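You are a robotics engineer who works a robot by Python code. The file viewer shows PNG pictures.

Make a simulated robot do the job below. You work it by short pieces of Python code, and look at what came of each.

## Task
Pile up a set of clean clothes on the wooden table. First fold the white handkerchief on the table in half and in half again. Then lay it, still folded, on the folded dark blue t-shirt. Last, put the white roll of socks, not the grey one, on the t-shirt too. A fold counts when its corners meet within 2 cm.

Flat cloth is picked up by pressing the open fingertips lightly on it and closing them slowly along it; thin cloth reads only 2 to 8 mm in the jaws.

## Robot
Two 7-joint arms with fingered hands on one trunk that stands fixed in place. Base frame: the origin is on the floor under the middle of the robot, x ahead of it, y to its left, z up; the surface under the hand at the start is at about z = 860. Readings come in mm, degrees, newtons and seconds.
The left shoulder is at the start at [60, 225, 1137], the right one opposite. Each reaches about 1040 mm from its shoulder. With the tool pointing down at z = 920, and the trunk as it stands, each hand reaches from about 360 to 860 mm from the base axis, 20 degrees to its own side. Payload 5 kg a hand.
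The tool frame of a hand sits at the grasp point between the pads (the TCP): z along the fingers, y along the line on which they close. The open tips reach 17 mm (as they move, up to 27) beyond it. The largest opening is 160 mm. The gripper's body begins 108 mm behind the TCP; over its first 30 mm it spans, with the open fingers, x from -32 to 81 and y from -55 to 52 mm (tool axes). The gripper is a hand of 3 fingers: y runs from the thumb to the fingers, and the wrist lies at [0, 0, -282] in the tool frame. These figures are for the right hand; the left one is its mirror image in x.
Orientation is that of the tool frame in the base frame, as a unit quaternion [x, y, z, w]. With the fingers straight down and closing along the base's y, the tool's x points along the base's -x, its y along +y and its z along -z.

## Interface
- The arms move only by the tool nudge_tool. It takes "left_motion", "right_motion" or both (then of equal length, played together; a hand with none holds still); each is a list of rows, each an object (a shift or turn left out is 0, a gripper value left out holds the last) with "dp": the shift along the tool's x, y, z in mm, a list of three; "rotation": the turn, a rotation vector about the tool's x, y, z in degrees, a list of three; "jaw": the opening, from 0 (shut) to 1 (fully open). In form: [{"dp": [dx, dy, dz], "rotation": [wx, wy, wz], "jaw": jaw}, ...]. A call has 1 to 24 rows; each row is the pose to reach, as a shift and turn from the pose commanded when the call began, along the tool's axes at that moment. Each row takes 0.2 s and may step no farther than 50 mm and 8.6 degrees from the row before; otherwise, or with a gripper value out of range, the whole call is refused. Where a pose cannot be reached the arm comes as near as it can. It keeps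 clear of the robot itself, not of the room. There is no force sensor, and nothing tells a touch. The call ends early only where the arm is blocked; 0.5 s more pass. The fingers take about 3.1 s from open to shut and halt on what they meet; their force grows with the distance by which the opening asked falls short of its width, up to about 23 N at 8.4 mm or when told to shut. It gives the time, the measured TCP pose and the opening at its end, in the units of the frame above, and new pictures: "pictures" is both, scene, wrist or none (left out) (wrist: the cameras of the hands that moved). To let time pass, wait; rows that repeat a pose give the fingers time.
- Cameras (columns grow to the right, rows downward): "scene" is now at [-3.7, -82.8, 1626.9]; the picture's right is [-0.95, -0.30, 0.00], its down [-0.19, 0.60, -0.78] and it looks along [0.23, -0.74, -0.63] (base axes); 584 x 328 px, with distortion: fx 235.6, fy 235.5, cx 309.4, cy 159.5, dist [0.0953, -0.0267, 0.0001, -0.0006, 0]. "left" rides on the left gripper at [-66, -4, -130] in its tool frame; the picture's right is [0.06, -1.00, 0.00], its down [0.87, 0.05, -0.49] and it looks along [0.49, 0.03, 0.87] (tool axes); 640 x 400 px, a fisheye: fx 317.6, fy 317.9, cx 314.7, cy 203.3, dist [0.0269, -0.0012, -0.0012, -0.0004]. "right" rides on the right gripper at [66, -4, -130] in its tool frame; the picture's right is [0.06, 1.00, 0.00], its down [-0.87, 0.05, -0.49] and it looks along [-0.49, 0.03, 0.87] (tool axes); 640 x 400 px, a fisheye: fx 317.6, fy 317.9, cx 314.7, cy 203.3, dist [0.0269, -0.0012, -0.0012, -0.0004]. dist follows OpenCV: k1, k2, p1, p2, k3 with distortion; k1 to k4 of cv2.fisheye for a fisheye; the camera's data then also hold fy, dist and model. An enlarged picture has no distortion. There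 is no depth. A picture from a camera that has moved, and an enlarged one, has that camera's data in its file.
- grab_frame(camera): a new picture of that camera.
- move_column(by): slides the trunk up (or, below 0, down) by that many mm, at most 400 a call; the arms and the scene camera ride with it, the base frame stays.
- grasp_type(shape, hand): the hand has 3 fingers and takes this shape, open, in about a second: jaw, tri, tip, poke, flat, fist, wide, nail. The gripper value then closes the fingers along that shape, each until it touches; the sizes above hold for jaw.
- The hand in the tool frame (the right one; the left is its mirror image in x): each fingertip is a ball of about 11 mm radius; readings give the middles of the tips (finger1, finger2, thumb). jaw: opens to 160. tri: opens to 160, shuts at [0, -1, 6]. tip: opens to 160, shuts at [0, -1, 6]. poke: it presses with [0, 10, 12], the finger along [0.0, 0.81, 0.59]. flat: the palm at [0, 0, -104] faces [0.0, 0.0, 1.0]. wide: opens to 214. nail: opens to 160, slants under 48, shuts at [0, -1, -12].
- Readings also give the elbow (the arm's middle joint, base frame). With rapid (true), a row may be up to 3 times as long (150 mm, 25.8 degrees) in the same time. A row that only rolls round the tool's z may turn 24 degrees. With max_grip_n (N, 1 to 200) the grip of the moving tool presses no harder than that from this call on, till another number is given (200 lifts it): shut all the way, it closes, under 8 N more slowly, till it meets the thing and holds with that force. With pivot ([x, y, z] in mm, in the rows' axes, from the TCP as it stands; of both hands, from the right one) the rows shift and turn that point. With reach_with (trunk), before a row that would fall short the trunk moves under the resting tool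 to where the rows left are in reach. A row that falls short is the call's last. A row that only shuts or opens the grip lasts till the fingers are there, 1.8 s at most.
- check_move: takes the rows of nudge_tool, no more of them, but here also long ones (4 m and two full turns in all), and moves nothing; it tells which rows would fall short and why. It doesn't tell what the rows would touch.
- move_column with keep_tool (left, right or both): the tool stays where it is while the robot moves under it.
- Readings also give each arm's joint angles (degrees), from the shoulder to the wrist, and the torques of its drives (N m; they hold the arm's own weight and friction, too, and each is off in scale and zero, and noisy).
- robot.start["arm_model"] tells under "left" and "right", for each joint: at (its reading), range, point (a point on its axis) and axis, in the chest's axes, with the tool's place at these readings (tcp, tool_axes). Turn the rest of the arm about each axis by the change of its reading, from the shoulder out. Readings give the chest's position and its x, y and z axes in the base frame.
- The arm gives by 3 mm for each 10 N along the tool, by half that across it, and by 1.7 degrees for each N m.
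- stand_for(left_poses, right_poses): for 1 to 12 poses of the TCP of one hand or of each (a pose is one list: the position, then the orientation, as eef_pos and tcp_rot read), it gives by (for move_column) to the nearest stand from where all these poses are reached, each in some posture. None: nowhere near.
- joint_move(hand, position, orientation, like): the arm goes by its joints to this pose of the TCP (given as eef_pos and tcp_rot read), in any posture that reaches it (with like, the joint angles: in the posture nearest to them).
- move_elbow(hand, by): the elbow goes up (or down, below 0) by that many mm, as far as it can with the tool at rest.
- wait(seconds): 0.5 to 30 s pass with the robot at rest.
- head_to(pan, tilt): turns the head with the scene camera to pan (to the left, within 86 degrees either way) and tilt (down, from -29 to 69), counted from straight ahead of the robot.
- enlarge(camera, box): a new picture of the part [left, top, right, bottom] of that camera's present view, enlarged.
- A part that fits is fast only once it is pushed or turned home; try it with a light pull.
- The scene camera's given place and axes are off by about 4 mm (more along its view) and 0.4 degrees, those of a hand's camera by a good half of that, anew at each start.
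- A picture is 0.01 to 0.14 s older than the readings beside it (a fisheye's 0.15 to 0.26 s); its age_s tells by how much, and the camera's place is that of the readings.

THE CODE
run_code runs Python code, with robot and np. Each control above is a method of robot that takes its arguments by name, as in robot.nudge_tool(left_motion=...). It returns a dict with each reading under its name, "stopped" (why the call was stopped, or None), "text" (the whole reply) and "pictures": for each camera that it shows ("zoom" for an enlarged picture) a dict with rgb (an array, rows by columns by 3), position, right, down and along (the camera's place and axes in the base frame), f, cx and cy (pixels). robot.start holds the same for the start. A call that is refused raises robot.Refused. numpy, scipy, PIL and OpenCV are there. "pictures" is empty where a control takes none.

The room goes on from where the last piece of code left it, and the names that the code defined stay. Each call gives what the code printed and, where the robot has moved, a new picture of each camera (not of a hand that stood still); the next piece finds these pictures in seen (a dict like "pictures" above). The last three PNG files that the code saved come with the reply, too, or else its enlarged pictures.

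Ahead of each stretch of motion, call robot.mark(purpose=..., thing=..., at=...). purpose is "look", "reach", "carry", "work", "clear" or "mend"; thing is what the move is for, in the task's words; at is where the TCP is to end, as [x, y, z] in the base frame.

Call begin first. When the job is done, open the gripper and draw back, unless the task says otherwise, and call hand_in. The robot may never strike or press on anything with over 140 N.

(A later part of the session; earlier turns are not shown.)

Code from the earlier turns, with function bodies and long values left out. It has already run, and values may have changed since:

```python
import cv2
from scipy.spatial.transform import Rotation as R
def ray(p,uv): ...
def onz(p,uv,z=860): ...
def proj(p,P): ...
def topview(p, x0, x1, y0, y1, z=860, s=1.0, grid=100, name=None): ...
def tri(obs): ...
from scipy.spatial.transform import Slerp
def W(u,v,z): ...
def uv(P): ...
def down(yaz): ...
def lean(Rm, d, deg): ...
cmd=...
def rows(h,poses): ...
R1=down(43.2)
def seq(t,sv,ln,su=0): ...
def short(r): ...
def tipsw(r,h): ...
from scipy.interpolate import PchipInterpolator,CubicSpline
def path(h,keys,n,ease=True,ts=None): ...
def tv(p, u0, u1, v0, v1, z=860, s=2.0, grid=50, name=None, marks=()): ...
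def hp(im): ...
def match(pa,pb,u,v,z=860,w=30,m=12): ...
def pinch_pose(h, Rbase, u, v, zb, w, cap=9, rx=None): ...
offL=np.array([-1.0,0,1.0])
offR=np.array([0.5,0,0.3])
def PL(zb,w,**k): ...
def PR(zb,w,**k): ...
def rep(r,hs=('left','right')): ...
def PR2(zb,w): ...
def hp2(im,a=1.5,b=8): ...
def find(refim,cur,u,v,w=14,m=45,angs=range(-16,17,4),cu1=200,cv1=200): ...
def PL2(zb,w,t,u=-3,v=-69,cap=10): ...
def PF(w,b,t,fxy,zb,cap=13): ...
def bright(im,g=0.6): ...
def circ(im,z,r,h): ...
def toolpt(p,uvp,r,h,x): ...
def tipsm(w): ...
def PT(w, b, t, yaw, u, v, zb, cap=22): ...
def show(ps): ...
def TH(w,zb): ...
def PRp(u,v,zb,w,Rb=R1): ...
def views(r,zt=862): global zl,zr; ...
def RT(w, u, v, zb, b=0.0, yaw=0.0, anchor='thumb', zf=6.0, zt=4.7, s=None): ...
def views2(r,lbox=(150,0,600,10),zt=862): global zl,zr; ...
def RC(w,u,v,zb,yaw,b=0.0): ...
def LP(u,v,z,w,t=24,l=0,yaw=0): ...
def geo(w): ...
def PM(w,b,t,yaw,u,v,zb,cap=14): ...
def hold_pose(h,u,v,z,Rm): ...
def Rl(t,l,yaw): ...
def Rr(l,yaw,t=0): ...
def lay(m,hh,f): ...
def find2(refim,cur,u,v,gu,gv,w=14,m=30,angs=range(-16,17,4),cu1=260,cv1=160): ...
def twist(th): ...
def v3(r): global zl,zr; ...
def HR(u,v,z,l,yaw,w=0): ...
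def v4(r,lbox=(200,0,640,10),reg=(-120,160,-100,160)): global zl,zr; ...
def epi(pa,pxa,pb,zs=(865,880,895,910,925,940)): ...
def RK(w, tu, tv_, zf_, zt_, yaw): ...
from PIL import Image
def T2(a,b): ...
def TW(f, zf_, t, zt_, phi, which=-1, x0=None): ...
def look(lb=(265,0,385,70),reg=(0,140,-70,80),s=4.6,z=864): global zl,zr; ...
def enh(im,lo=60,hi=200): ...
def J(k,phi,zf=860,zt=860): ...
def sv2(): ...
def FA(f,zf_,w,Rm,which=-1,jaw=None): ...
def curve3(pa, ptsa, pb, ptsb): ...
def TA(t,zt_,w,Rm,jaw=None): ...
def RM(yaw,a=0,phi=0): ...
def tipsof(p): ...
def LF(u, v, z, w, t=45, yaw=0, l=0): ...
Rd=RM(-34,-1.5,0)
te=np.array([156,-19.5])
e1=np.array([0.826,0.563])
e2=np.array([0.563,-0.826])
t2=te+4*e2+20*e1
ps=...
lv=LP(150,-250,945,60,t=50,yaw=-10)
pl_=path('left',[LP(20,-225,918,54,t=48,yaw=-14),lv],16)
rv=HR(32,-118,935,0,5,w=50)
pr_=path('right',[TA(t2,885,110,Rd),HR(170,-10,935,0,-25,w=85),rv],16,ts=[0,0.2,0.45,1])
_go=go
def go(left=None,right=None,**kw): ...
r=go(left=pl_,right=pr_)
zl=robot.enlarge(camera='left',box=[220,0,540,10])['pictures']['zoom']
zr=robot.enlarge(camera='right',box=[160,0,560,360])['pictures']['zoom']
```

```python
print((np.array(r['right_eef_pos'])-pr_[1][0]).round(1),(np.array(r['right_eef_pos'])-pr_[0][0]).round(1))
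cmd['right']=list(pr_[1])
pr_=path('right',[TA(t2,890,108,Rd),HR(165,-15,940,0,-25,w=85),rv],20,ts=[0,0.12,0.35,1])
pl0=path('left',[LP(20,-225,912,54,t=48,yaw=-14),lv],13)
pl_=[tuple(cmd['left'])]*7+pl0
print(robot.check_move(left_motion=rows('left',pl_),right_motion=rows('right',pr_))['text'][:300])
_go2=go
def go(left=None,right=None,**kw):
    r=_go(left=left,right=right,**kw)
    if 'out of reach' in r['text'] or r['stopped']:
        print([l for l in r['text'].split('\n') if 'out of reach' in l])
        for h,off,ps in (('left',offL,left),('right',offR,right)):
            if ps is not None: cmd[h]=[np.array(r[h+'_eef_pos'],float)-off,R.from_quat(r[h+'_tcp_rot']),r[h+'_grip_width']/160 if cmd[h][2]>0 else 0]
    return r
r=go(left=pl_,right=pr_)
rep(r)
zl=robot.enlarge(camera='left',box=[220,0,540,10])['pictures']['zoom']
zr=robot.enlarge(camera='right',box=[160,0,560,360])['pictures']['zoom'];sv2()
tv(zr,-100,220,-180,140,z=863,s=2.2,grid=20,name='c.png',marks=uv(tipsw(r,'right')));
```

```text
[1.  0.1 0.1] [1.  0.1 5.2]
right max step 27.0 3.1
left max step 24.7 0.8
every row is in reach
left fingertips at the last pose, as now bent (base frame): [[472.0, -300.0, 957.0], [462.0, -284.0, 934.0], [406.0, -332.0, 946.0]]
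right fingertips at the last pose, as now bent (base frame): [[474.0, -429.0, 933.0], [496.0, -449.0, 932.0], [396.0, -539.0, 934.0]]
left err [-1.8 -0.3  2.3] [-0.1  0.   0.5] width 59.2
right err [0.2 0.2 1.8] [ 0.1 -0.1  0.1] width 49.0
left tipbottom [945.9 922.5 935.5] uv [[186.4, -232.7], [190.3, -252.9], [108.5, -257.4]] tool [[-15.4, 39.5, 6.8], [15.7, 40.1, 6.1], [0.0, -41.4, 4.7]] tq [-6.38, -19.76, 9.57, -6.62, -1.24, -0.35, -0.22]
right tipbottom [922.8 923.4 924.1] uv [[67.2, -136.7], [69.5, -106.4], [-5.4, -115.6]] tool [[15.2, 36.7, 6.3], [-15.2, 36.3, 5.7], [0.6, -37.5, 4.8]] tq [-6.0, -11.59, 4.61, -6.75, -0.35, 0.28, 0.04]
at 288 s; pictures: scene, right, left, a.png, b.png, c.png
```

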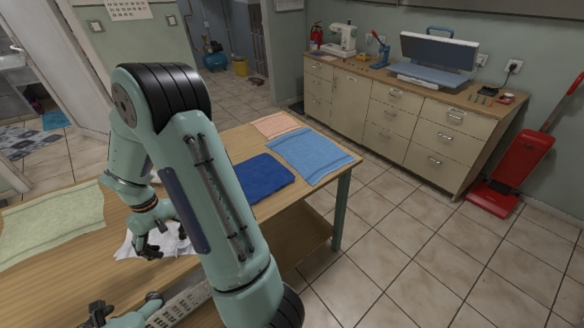

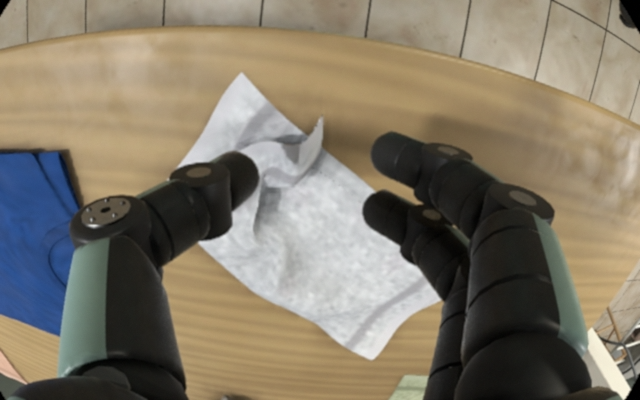

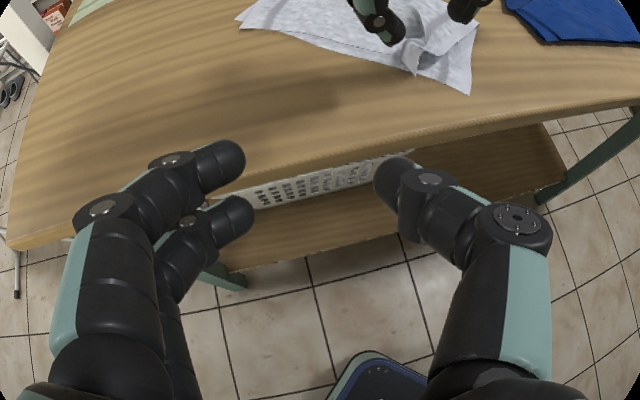

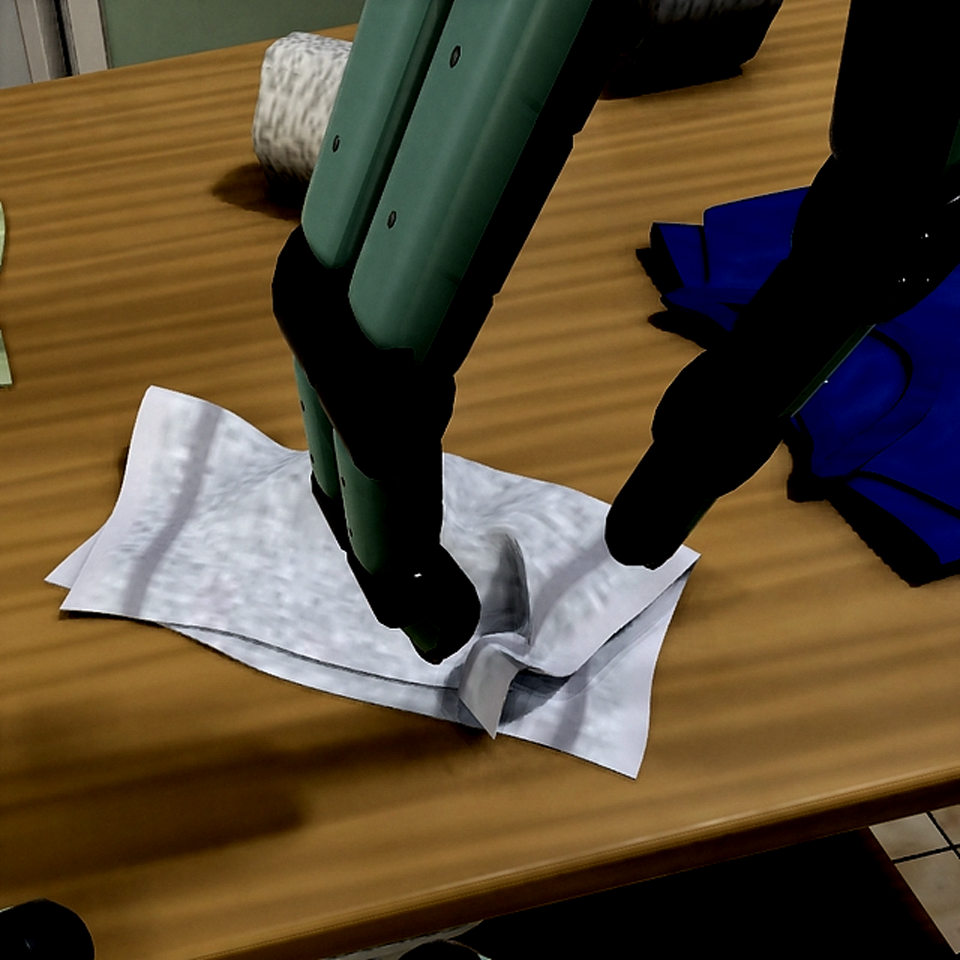

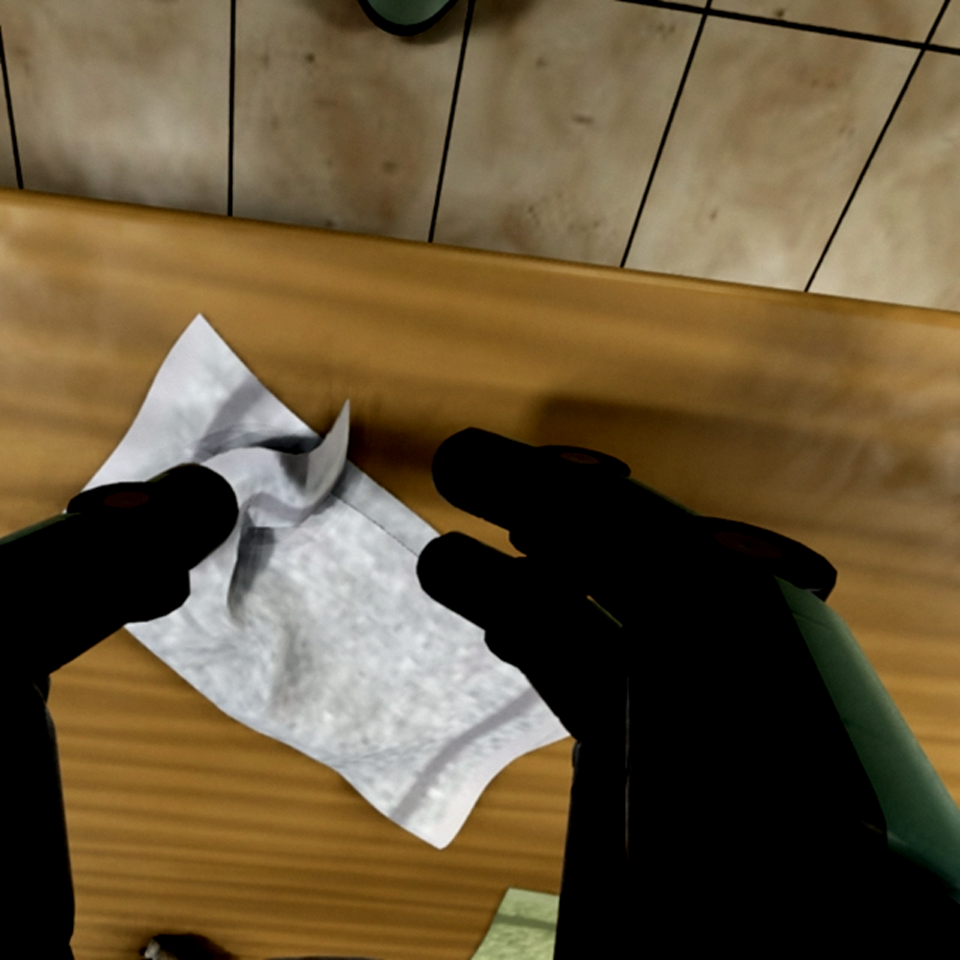

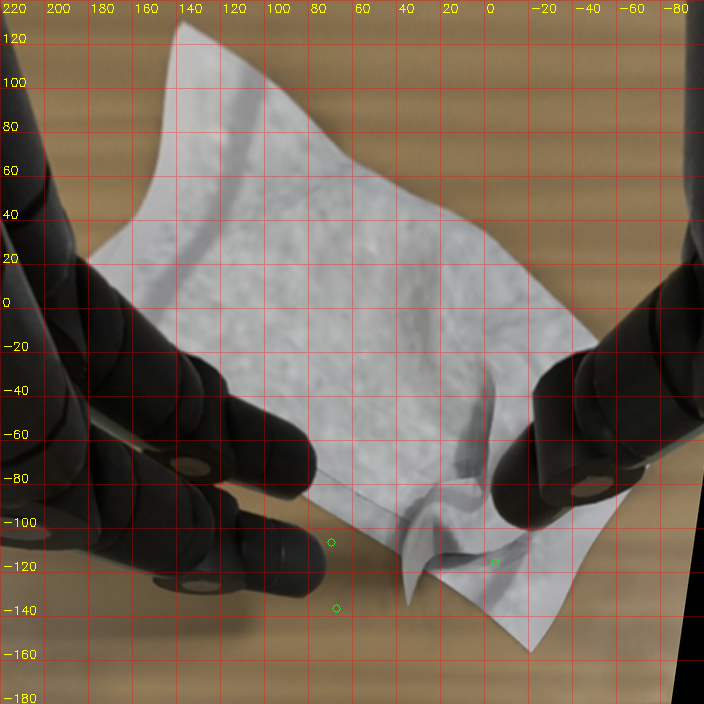

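```python
for nm,a,b in [('A',(495,738),(348,400)),('D',(636,778),(200,313)),('Eb',(150,387),(442,848))]:
    print(nm,T2(np.array(a)/1.5,np.array(b)/1.5))
print('E edge');curve3(zr,np.array([(330,430),(308,455),(270,450),(230,450)])/1.5,zl,np.array([(495,738),(510,680),(522,668),(570,676),(640,615),(700,560)])/1.5)
print('F edge');curve3(zr,np.array([(350,430),(345,465),(330,492)])/1.5,zl,np.array([(495,738),(460,700),(458,680),(470,650)])/1.5)
for nm,px in [('B',(60,609)),('C',(45,580)),('Et',(700,555))]:
    print(nm,[np.ravel(uv(onz(zl,np.array(px)/1.5,z))).tolist() for z in (862,866,880)])
```

```text
A ([35.3, -136.5], np.float64(876.2), [1.7, 1.7])
D ([-20.0, -154.3], np.float64(859.6), [2.2, 2.2])
Eb ([126.3, 96.9], np.float64(884.7), [0.2, 0.2])
E edge
[220. 287.] [  29.7 -124.5] 870.3 [0.0, 0.0] 0.22
[205. 303.] [  22.9 -113. ] 868.7 [0.0, 0.0] 0.6
[180. 300.] [   9.3 -118.1] 883.4 [0.0, 0.0] 2.71
[153. 300.] [  -3.8 -117.9] 889.1 [0.0, 0.0] 3.38
F edge
[233. 287.] [  36.7 -126.6] 873.6 [0.0, 0.0] 0.3
[230. 310.] [  37.5 -111.4] 868.8 [0.0, 0.0] 0.81
[220. 328.] [ 33.8 -96.3] 861.5 [0.0, 0.0] 1.39
B [[188.0, -5.1], [187.4, -10.6], [185.4, -29.9]]
C [[192.6, 15.2], [191.9, 9.3], [189.6, -11.3]]
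Et [[-89.6, -49.0], [-85.2, -53.7], [-69.7, -70.3]]
at 288 s; pictures: none, as the robot has not moved
```

```python
robot.mark(purpose='reach',thing='tucked corner of the white handkerchief',at=list(map(float,RC(0,34,-123,868,-20)[0])))
ps=path('right',[RC(42,34,-124,895,-18),RC(40,34,-124,868,-20)],8,ts=[0,0.5,1])
cl=[RC(w,34,-123,868,-20) for w in (32,24,16,8,0,0,0)]
r=go(right=ps+cl,max_grip_n=12)
rep(r,['right'])
zl=robot.enlarge(camera='left',box=[330,0,500,120])['pictures']['zoom']
zr=robot.enlarge(camera='right',box=[160,0,480,320])['pictures']['zoom']
Image.fromarray(zl['rgb']).save('a.png');Image.fromarray(zr['rgb']).save('b.png')
```

```text
right max step 8.9 7.5
right err [1.5 0.8 1.1] [ 0.3  0.1 -0.1] width 0.2
right tipbottom [865.3 864.7 864.4] uv [[46.4, -135.1], [35.0, -106.7], [25.2, -127.1]] tool [[15.3, 6.0, 6.8], [-15.3, 5.0, 7.2], [0.4, -11.2, 6.4]] tq [-6.57, -11.73, 3.8, -5.54, -0.25, 0.34, 0.19]
at 292 s; pictures: scene, right, a.png, b.png
```

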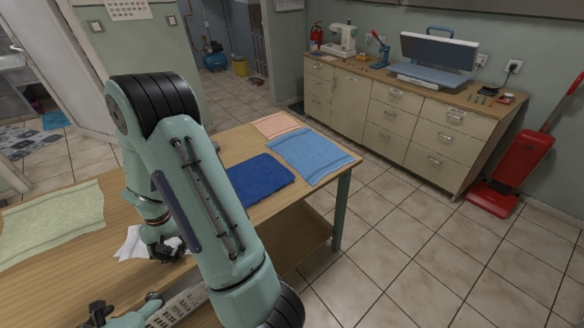

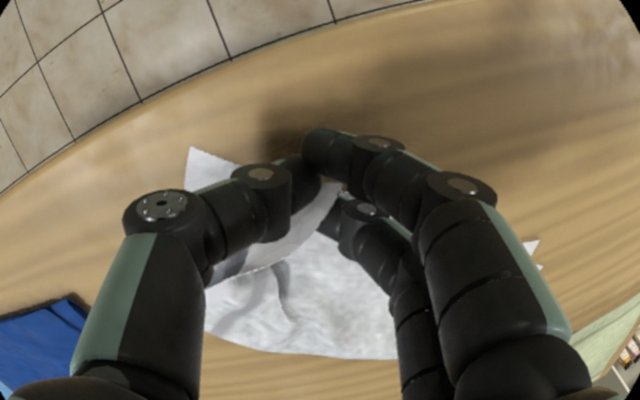

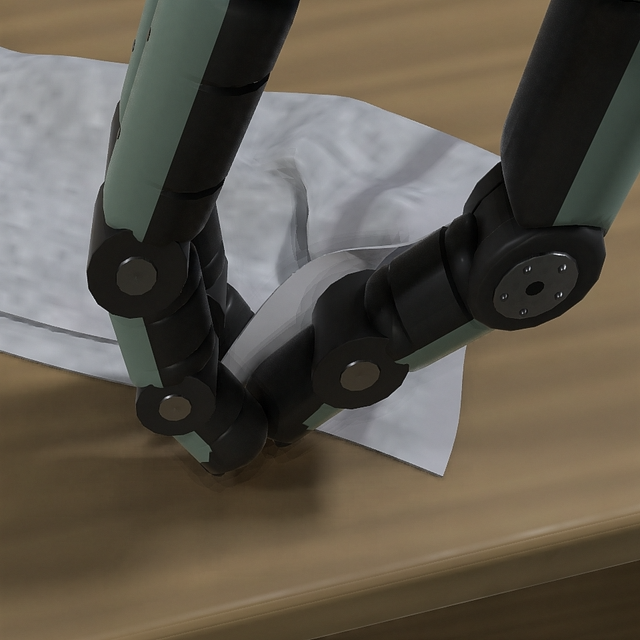

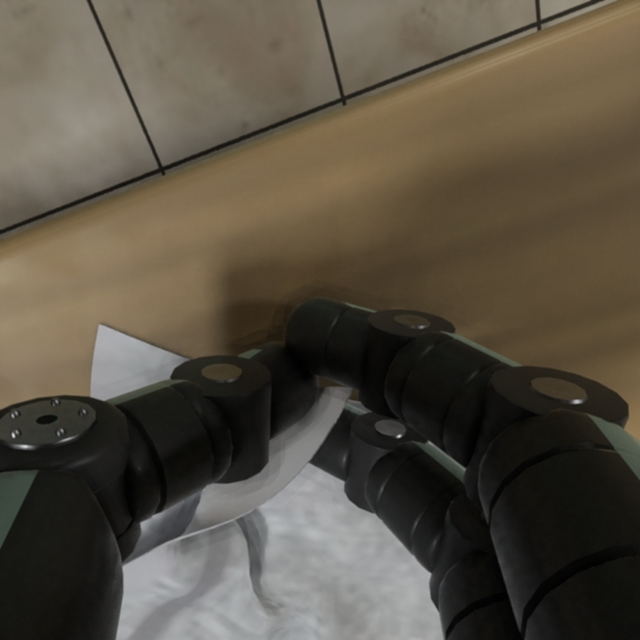

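```python
robot.mark(purpose='work',thing='fold the white handkerchief (straighten the first fold)',at=list(map(float,HR(-28,-146,900,-25,-28)[0])))
ps=path('right',[HR(20,-130,905,-8,-22),HR(-28,-146,903,-25,-28)],9)
r=go(right=ps)
rep(r,['right'])
zl=robot.enlarge(camera='left',box=[220,0,540,10])['pictures']['zoom']
zr=robot.enlarge(camera='right',box=[160,0,560,360])['pictures']['zoom']
Image.fromarray(zl['rgb']).save('a.png');Image.fromarray(zr['rgb']).save('b.png')
```

```text
right max step 14.0 3.6
right err [0.2 0.8 1. ] [ 0.2 -0.1  0.2] width 0.2
right tipbottom [893.1 891.1 889.6] uv [[-17.1, -157.8], [-30.4, -130.8], [-33.1, -149.7]] tool [[14.7, 4.0, 5.0], [-15.4, 3.9, 7.1], [0.0, -6.9, 3.7]] tq [-4.55, -11.69, 4.35, -5.44, -0.1, 0.76, 0.21]
at 295 s; pictures: scene, right, a.png, b.png
```

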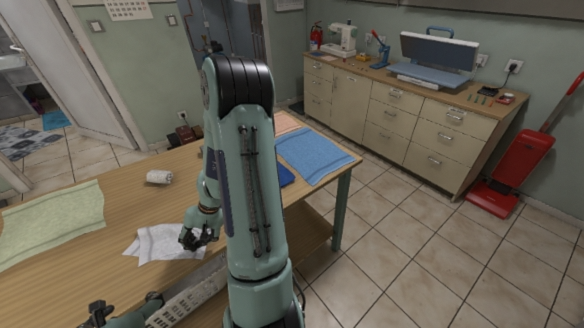

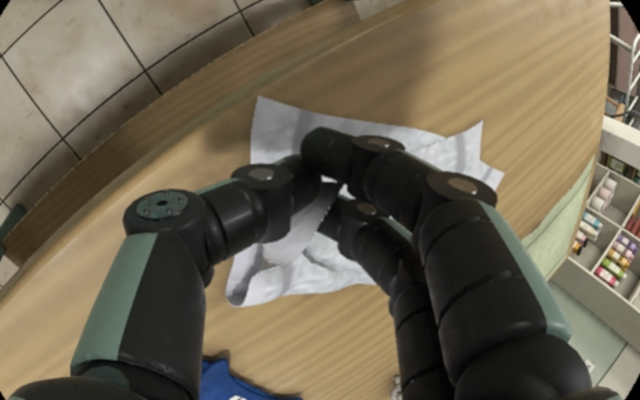

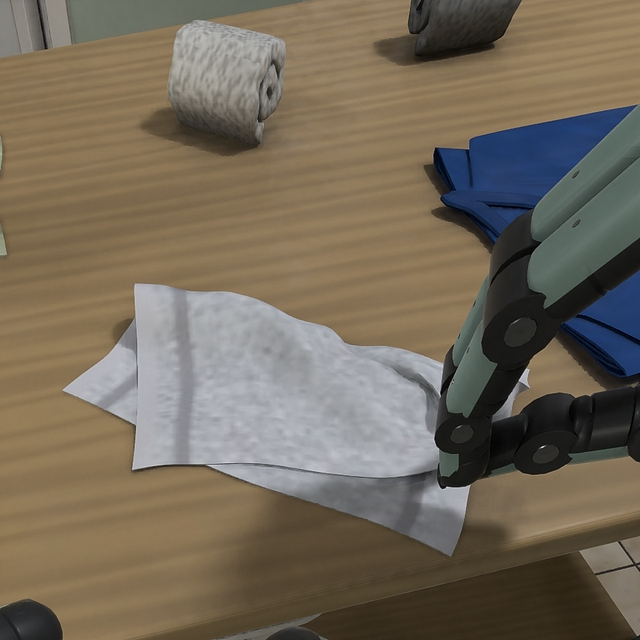

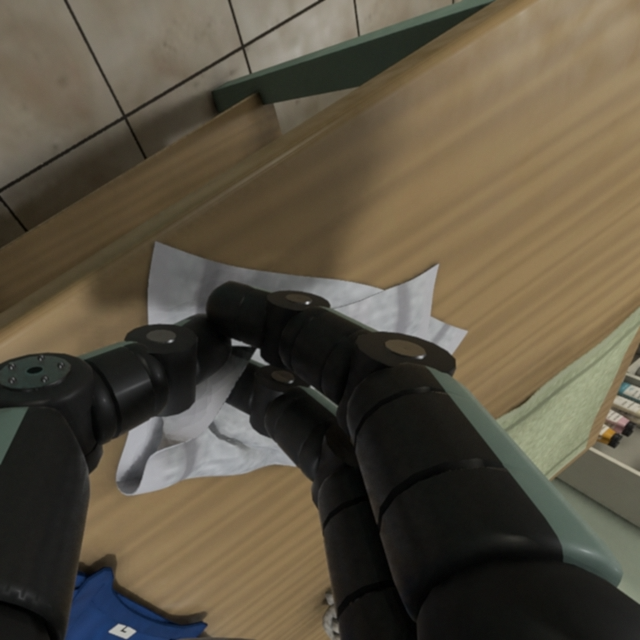

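```python
for nm,a,b in [('B',(132,470),(438,265)),('C',(62,390),(468,331)),('D',(452,557),(155,241))]:
    print(nm,T2(a,b),np.ravel(uv(onz(zl,a,863))))
tv(zl,-100,220,-180,140,z=863,s=2.2,grid=20,name='c.png',marks=uv(tipsw(r,'right')));
zr2=robot.enlarge(camera='right',box=[210,150,400,320])['pictures']['zoom'];Image.fromarray(enh(zr2['rgb'],30,200)).save('b.png')
```

```text
B ([138.8, -76.3], np.float64(862.2), [0.1, 0.1]) [138.8 -77.3]
C ([171.8, 5.3], np.float64(861.9), [0.2, 0.2]) [171.8   4.1]
D ([-22.7, -181.7], np.float64(859.1), [0.5, 0.5]) [ -19.6 -183.5]
at 295 s; pictures: c.png, b.png
```

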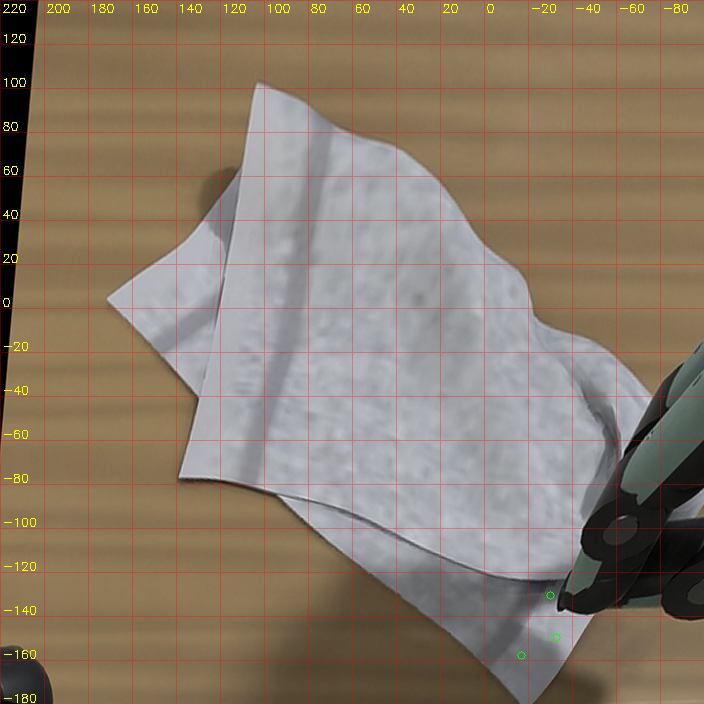

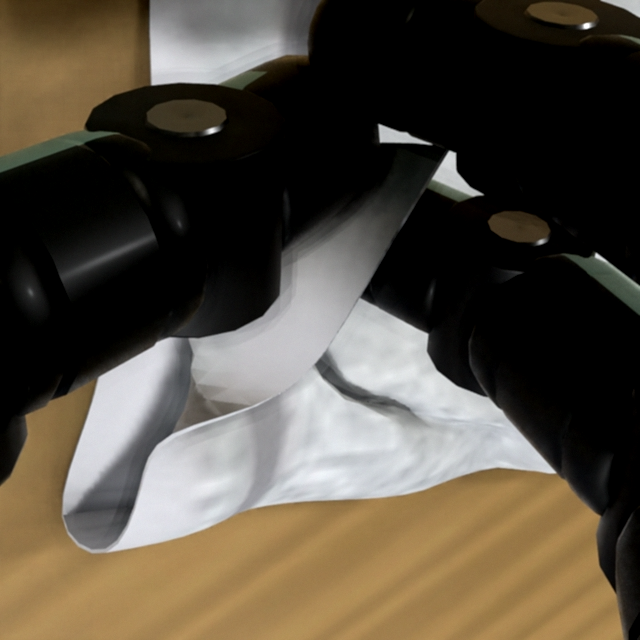

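```python
ld=LF(127,-67,871,50,45,-10)
robot.mark(purpose='reach',thing='left top corner of the white handkerchief',at=list(map(float,ld[0])))
pl_=path('left',[LF(140,-110,915,54,46,-10),LF(127,-67,890,50,45,-10),ld],13,ts=[0,0.5,0.78,1])
print(robot.check_move(left_motion=rows('left',pl_))['text'][:200])
r=go(left=pl_)
robot.mark(purpose='work',thing='fold the white handkerchief (straighten the first fold)',at=list(map(float,HR(-105,-130,897,-32,-12)[0])))
ps=path('right',[HR(-70,-135,912,-28,-20),HR(-105,-130,900,-32,-12)],9)
print(robot.check_move(right_motion=rows('right',ps))['text'][:200])
r=go(right=ps)
rep(r)
zl=robot.enlarge(camera='left',box=[150,0,640,300])['pictures']['zoom']
zr=robot.enlarge(camera='right',box=[160,0,560,360])['pictures']['zoom']
Image.fromarray(zl['rgb']).save('a.png');Image.fromarray(zr['rgb']).save('b.png')
tv(zl,-180,220,-200,140,z=863,s=1.9,grid=20,name='c.png',marks=uv(tipsw(r,'right')));
```

```text
left max step 27.6 0.8
every row is in reach
left fingertips at the last pose, as now bent (base frame): [[561.0, -476.0, 894.0], [549.0, -458.0, 872.0], [486.0, -512.0, 884.0]]
left err [-0.5  1.   3.1] [-0.2 -0.2  0.3] width 50.4
right max step 11.9 2.6
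every row is in reach
right fingertips at the last pose, as now bent (base frame): [[329.0, -559.0, 901.0], [345.0, -584.0, 899.0], [328.0, -577.0, 896.0]]
right err [0.2 1.2 0.8] [ 0.3 -0.2 -0.2] width 0.2
left tipbottom [883.6 862.1 873.3] uv [[123.1, -47.3], [127.2, -67.8], [53.7, -70.9]] tool [[-14.9, 34.8, 5.7], [15.1, 35.3, 6.0], [0.3, -37.6, 4.6]] tq [-4.66, -25.44, 8.29, -5.52, -0.56, -0.38, -0.12]
right tipbottom [890.5 888.5 885.7] uv [[-97.2, -144.6], [-102.5, -114.9], [-109.9, -132.3]] tool [[14.7, 4.0, 5.0], [-15.4, 3.9, 7.1], [0.0, -6.9, 3.7]] tq [-3.21, -14.48, 3.75, -4.03, 0.53, 1.01, 0.11]
at 300 s; pictures: scene, right, left, a.png, b.png, c.png
```

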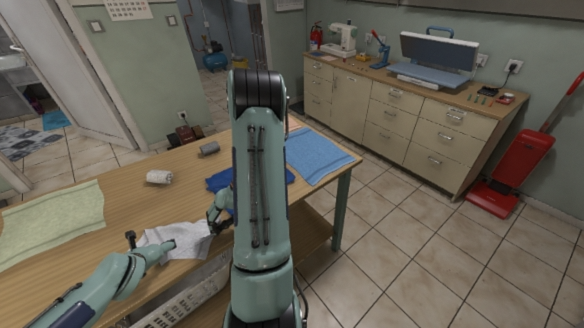

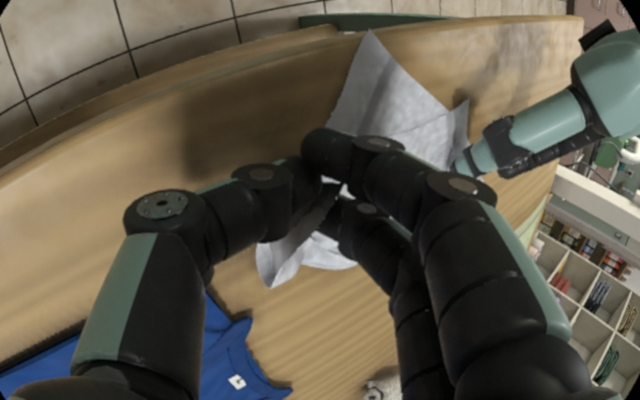

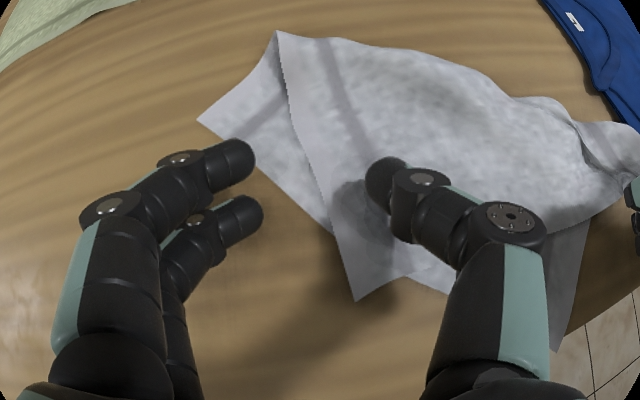

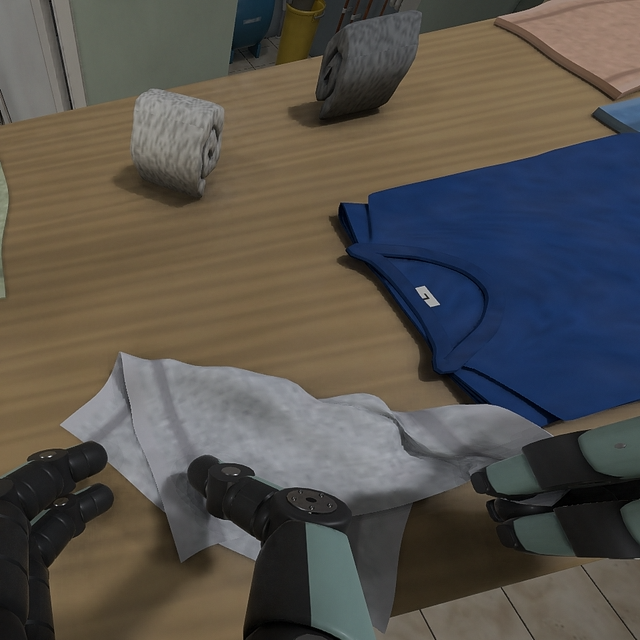

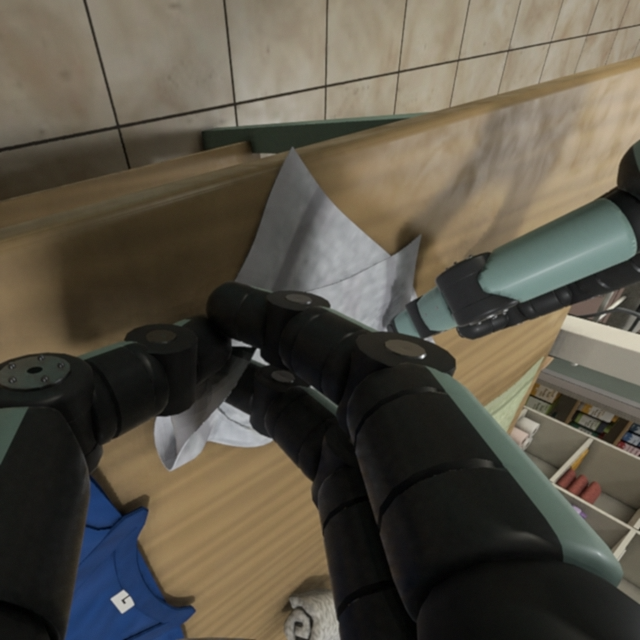

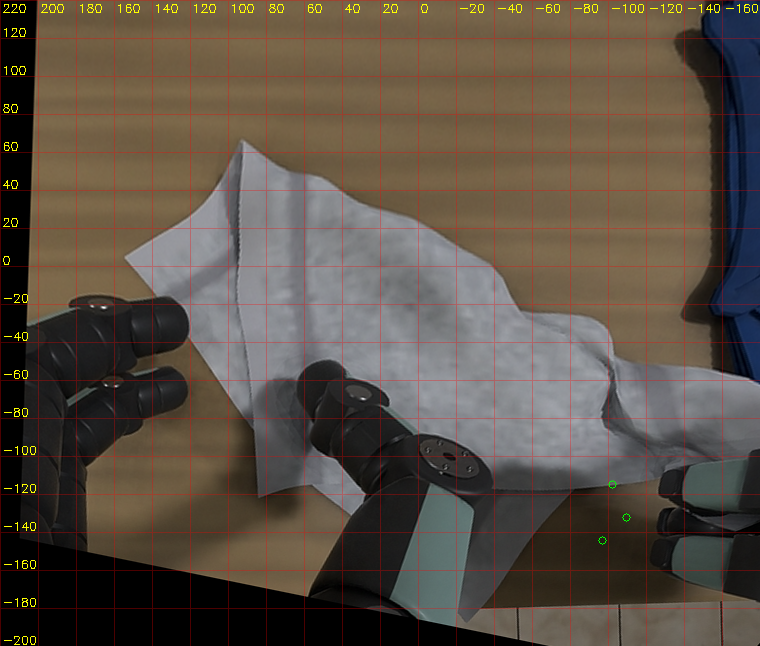

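```python
import inspect
sv2()
```

```text
at 300 s; pictures: a.png, b.png
```

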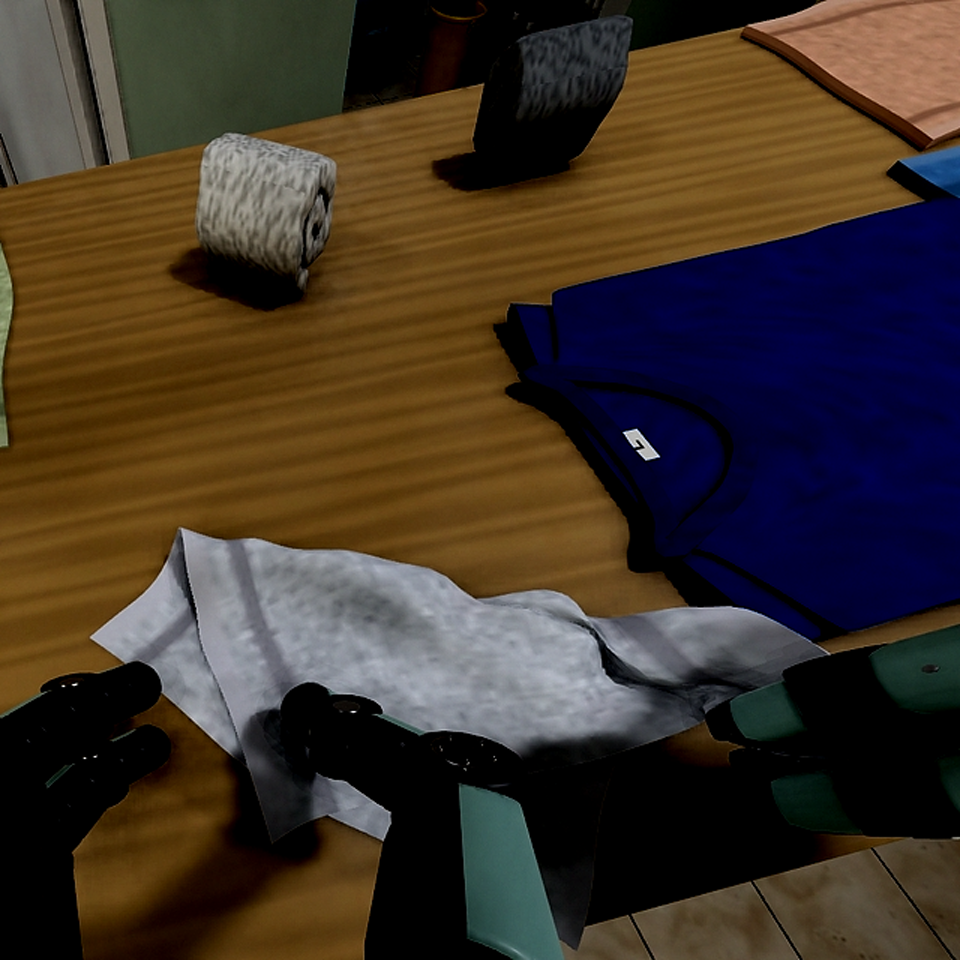

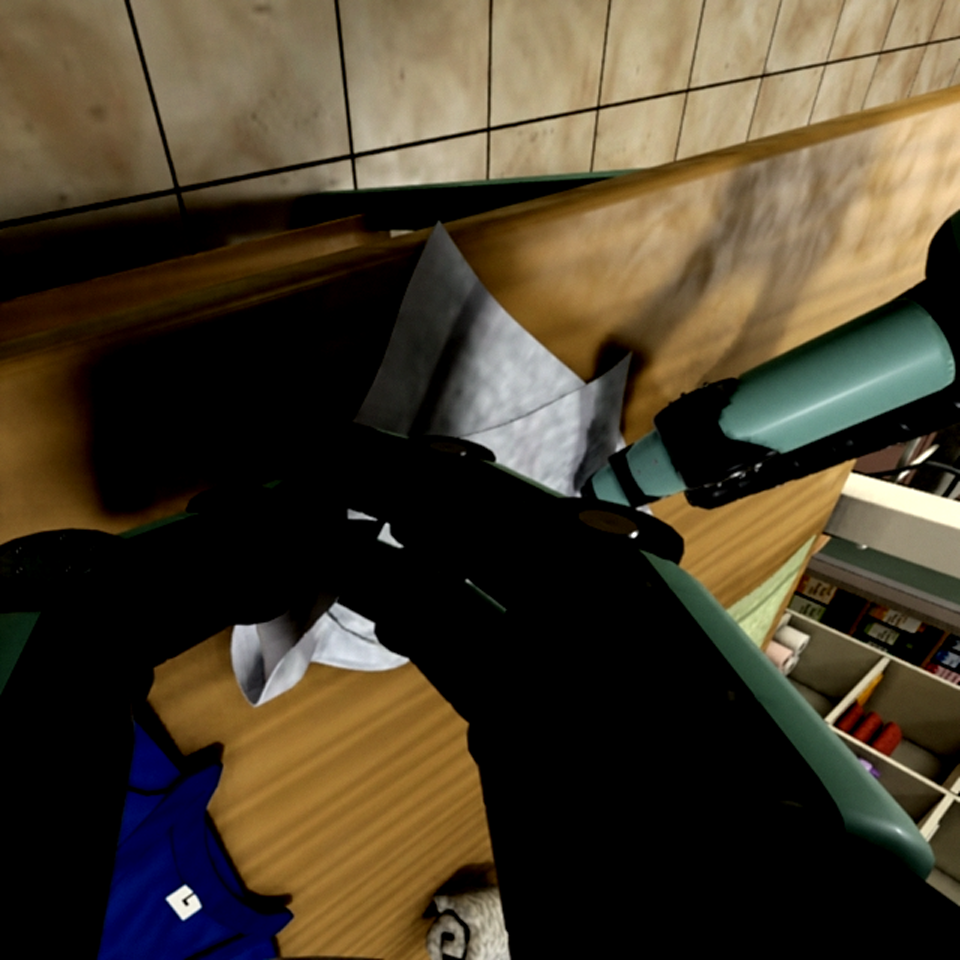

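```python
pl=robot.grab_frame(camera='left')['pictures']['left']
pr=robot.grab_frame(camera='right')['pictures']['right']
psn=robot.grab_frame(camera='scene')['pictures']['scene']
print(uv(np.array(pl['position'])),pl['position'],uv(np.array(pr['position'])),pr['position'])
def en(p):
    q=dict(p);q['rgb']=np.clip((p['rgb']/255.)**0.55*255,0,255).astype(np.uint8);return q
a=tv(en(pl),-160,260,-260,100,s=2.2,grid=20);b=tv(en(pr),-160,260,-260,100,s=2.2,grid=20)
Image.fromarray(a).save('a.png');Image.fromarray(b).save('b.png')
Image.fromarray(cv2.resize(psn['rgb'],None,fx=2,fy=2,interpolation=cv2.INTER_CUBIC)).save('c.png')
print({k:r[k] for k in r if k not in('text','pictures')})
```

```text
[  95.2 -113.3] [ 490.3 -449.  1026.4] [-162.9 -211.1] [ 235.2 -554.4 1011.9]
{'stopped': None, 'clock': 299.6, 'left_eef_pos': [518.8, -485.0, 887.9], 'left_tcp_rot': [0.438, 0.812, -0.181, 0.34], 'left_grip_width': 50.4, 'left_shape': 'jaw', 'left_fingertips': [[-14.9, 34.8, 5.7], [15.1, 35.3, 6.0], [0.3, -37.6, 4.6]], 'left_joint angles': [-24.9, 92.0, 54.4, 74.7, -133.0, 52.6, 137.3], 'left_joint torques': [-4.66, -25.44, 8.29, -5.52, -0.56, -0.38, -0.12], 'left_elbow': [408.4, 25.9, 1167.0], 'right_eef_pos': [331.1, -573.6, 903.5], 'right_tcp_rot': [0.473, 0.836, 0.243, 0.136], 'right_grip_width': 0.2, 'right_shape': 'jaw', 'right_fingertips': [[14.7, 4.0, 5.0], [-15.4, 3.9, 7.1], [0.0, -6.9, 3.7]], 'right_joint angles': [76.2, 16.2, 6.8, 119.3, 25.9, 45.8, -146.2], 'right_joint torques': [-3.21, -14.48, 3.75, -4.03, 0.53, 1.01, 0.11], 'right_elbow': [97.8, -487.7, 1442.6], "right joints allow a turn about the tool's z of": [360.0, -100.0], 'trunk travel left (down, up)': [-525.0, 65.0], 'chest position': [-0.1, 0.9, 1136.2], 'chest axes': [[1.0, 0.0, 0.0], [0.0, 1.0, 0.0001],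 [0.0, -0.0001, 1.0]], 'head pan, tilt': [-86.0, 39.0]}
at 300 s; pictures: a.png, b.png, c.png
```

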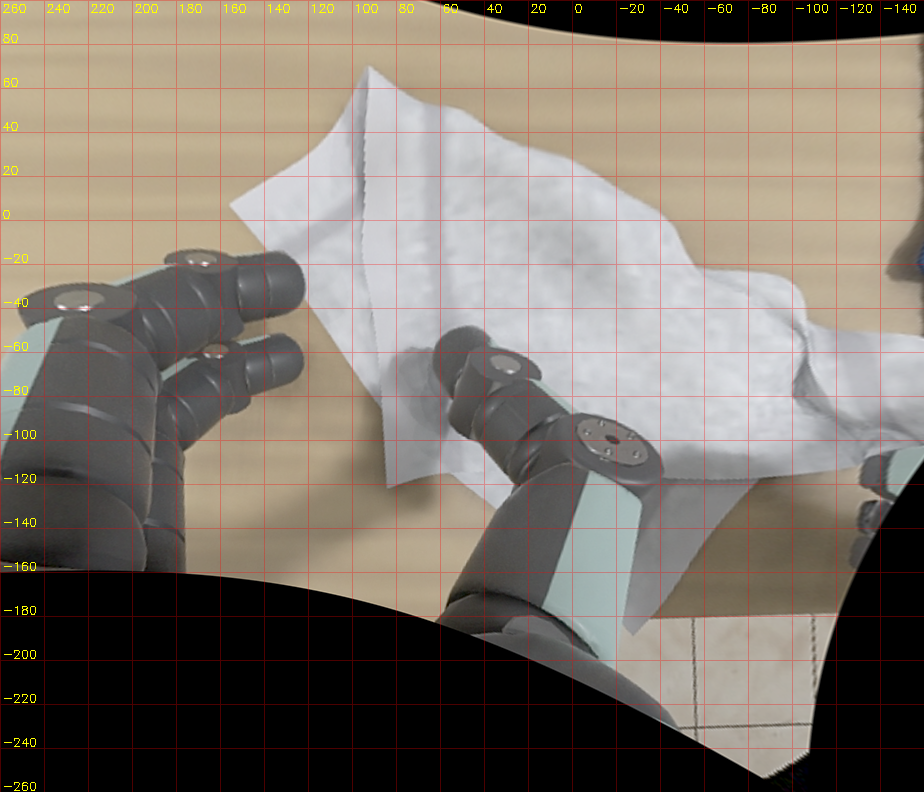

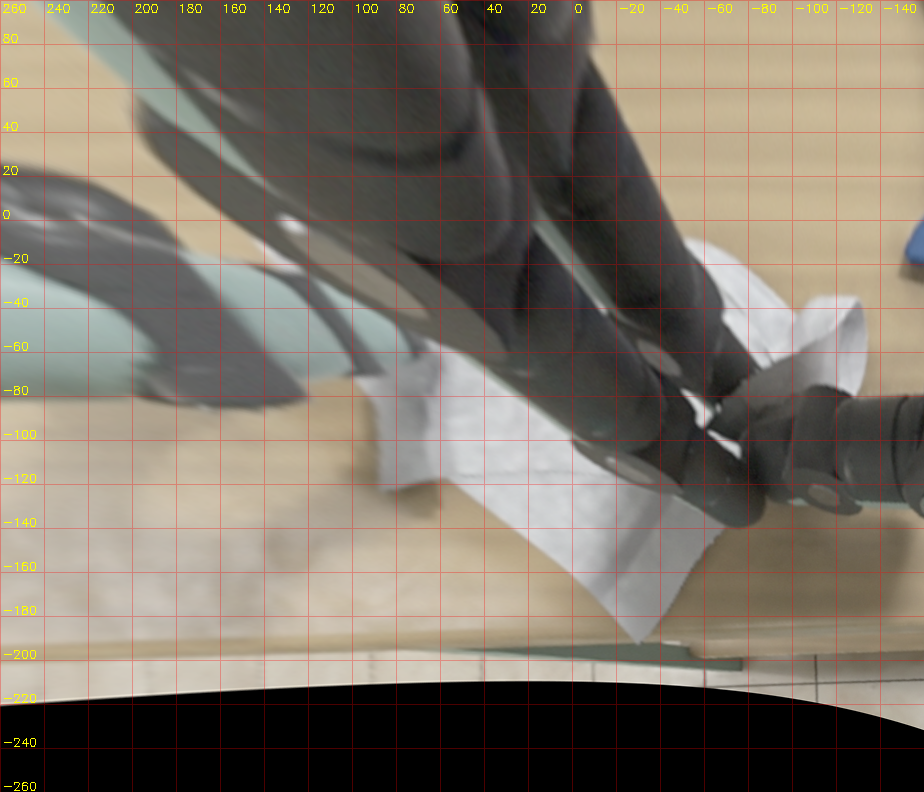

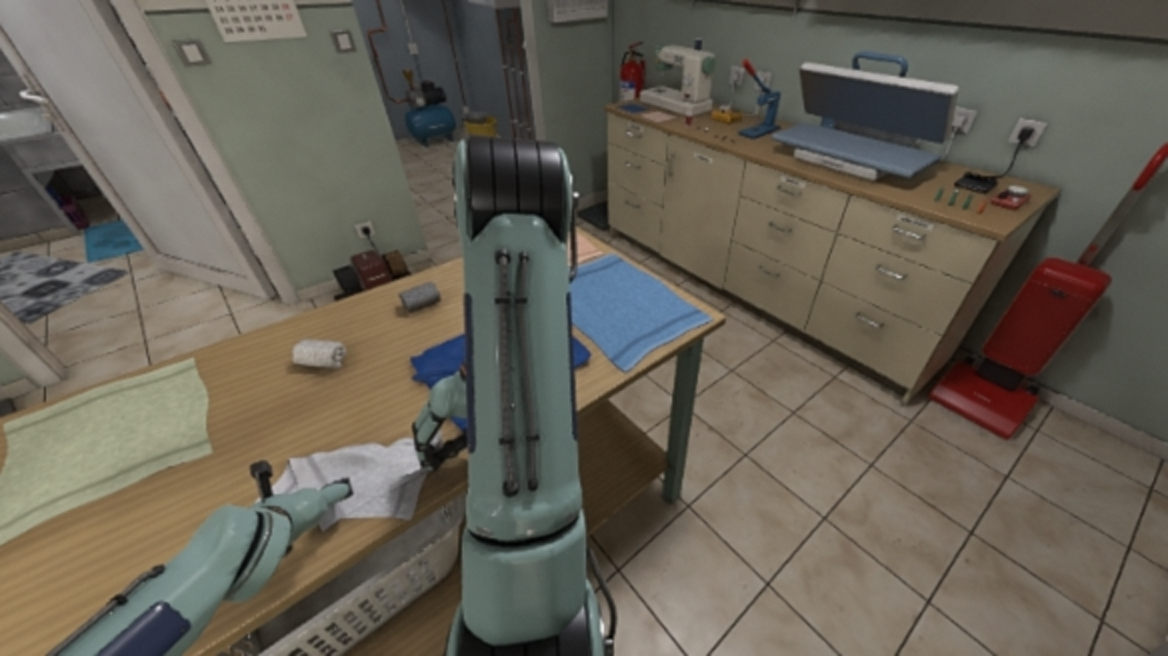

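```python
z1=robot.enlarge(camera='right',box=[250,30,480,150])['pictures']['zoom']
Image.fromarray(en(z1)['rgb']).save('a.png')
z2=robot.enlarge(camera='scene',box=[60,200,260,328])['pictures']['zoom']
Image.fromarray(en(z2)['rgb']).save('b.png')
Image.fromarray(tv(en(psn),-700,500,-300,100,s=1.0,grid=50)).save('c.png')
print(offL,offR,R1.as_matrix())
```

```text
[-1.  0.  1.] [0.5 0.  0.3] [[-0.68454711  0.72896863  0.        ]
 [ 0.72896863  0.68454711  0.        ]
 [ 0.          0.         -1.        ]]
at 300 s; pictures: a.png, b.png, c.png
```

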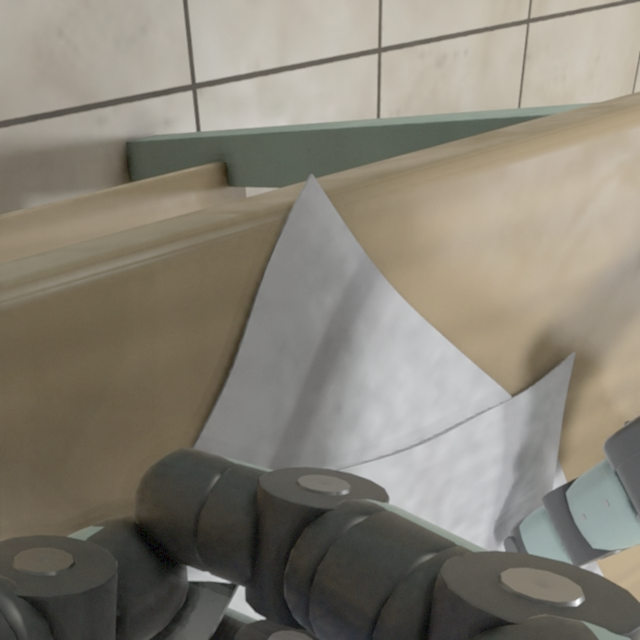

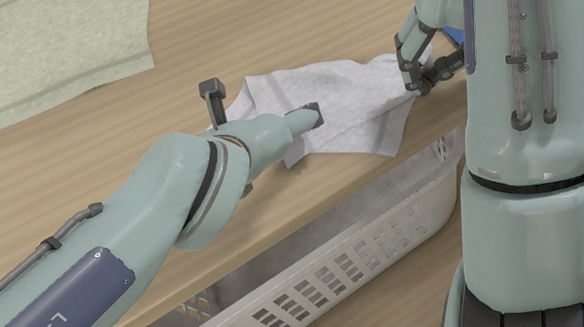

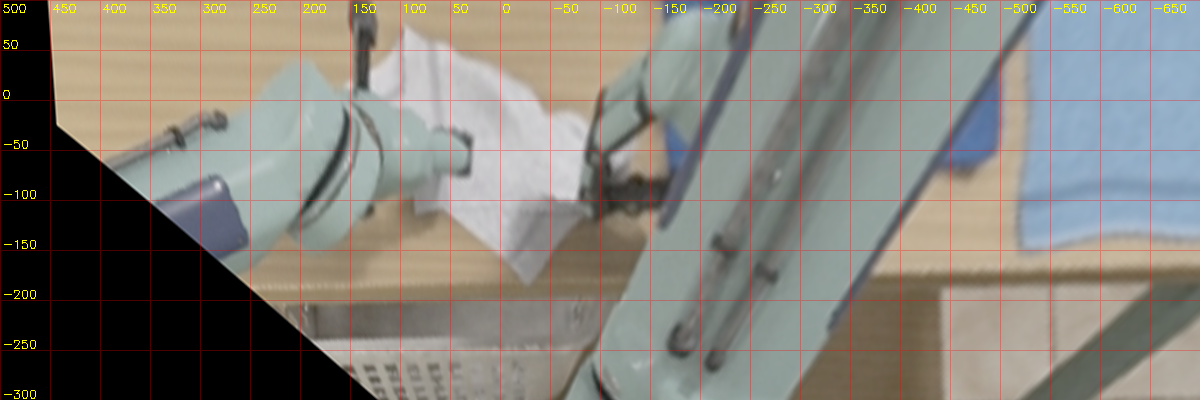

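```python
def vedge(u): return -186-0.022*u
def offh(h): return offL if h=='left' else offR
def TH(h,t,zt_,w,Rm,jaw=None):
    s,zf,zt=geo(w)
    return (W(t[0],t[1],zt_+11)-Rm.apply([0.3,-s/2,zt])-offh(h),Rm,w/160 if jaw is None else jaw)
def tips(h,p,w=None):
    s,zf,zt=geo(p[2]*160 if w is None else w)
    T_=p[0]+offh(h)+p[1].apply([[15,s/2,zf],[-15,s/2,zf],[0.3,-s/2,zt]])
    return np.c_[uv(T_),T_[:,2]-11].round(1)
def thpath(h,keys,n,ts=None,ease=True):
    # keys: (u,v,z_under,w,Rm) of the thumb; starts at the present command
    c=cmd[h];t0=tips(h,c)[2]
    ks=[(t0[0],t0[1],t0[2],c[2]*160,c[1])]+list(keys)
    P=np.array([k[:4] for k in ks],float);Rs=R.concatenate([k[4] for k in ks])
    if ts is None:
        d=[max(np.linalg.norm(P[i+1,:3]-P[i,:3]),np.degrees((Rs[i].inv()*Rs[i+1]).magnitude())*3,1e-3) for i in range(len(ks)-1)]
        ts=np.r_[0,np.cumsum(d)]/np.sum(d)
    t=np.arange(1,n+1)/n
    if ease: t=0.5*t+0.5*(t*t*(3-2*t))
    t=np.clip(t,0,1);t[-1]=1;ts=np.array(ts,float);ts[-1]=1
    pp=PchipInterpolator(ts,P)(t) if len(ks)>2 else P[0]+(P[1]-P[0])*t[:,None]
    rr=Slerp(ts,Rs)(t)
    out=[TH(h,pp[i,:2],pp[i,2],pp[i,3],rr[i]) for i in range(n)]
    q=[tuple(c)]+out
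    print(h,'max step',round(max(np.linalg.norm(q[i+1][0]-q[i][0]) for i in range(n)),1),round(max(np.degrees((q[i][1].inv()*q[i+1][1]).magnitude()) for i in range(n)),1))
    return out
def chk(left=None,right=None):
    a={}
    if left is not None:a['left_motion']=rows('left',left)
    if right is not None:a['right_motion']=rows('right',right)
    x=robot.check_move(**a);print(x['text'][:900]);return x
Rf=RM(90,14,0)
mid=Slerp([0,1],R.concatenate([cmd['left'][1],Rf]))
L=thpath('left',[(58,-80,893,58,mid(0.12)),(70,-102,897,96,mid(0.82)),(72,-106,876,100,Rf)],20,ts=[0,0.16,0.8,1])
for p in L[::2]+[L[-1]]: print(tips('left',p).tolist())
chk(left=L[3::4]+[TH('left',(72,-182),860,100,RM(90,20)),TH('left',(72,-192),863,0,RM(90,45)),TH('left',(300,-150),1120,0,RM(90,45)),TH('left',(320,-30),1010,0,RM(90,45)),TH('left',(320,-192),870,0,RM(90,45))])
```

```text
left max step 8.0 7.0
[[128.9, -71.2, 863.7], [126.3, -50.0, 884.7], [55.4, -72.0, 876.1]]
[[133.6, -83.0, 872.9], [133.8, -61.1, 893.4], [56.9, -77.0, 888.8]]
[[138.0, -99.5, 872.5], [142.5, -77.0, 891.9], [58.9, -82.0, 893.6]]
[[140.0, -122.2, 866.8], [150.5, -100.1, 884.1], [61.2, -86.8, 894.9]]
[[137.4, -148.0, 861.1], [153.9, -127.5, 875.5], [63.7, -91.4, 895.9]]
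[[128.2, -173.9, 856.8], [150.1, -156.6, 868.0], [66.2, -95.5, 896.6]]
[[112.3, -196.2, 855.4], [138.2, -183.3, 863.1], [68.3, -99.0, 896.9]]
[[92.1, -211.8, 857.4], [120.6, -203.6, 861.9], [70.0, -101.9, 897.0]]
[[75.8, -219.7, 854.3], [105.4, -215.4, 856.5], [71.1, -104.1, 890.4]]
[[62.4, -223.3, 847.6], [92.3, -222.1, 848.2], [71.8, -105.5, 879.9]]
[[57.3, -224.1, 845.3], [87.3, -224.1, 845.3], [72.0, -106.0, 876.0]]
left hand would fall short: row 5, 6, 7, 8, 9, 10 (row 5: joint 5, 7 at its end (1 is at the shoulder); short by 22.0 mm and 14.0 degrees; another posture of the arm reaches the last pose; with reach_with the robot looks for a place from which the rows are in reach)
left fingertips at the last pose, as now bent (base frame): [[592.0, -206.0, 848.0], [570.0, -226.0, 847.0], [616.0, -253.0, 900.0]]
at 300 s; pictures: scene
```

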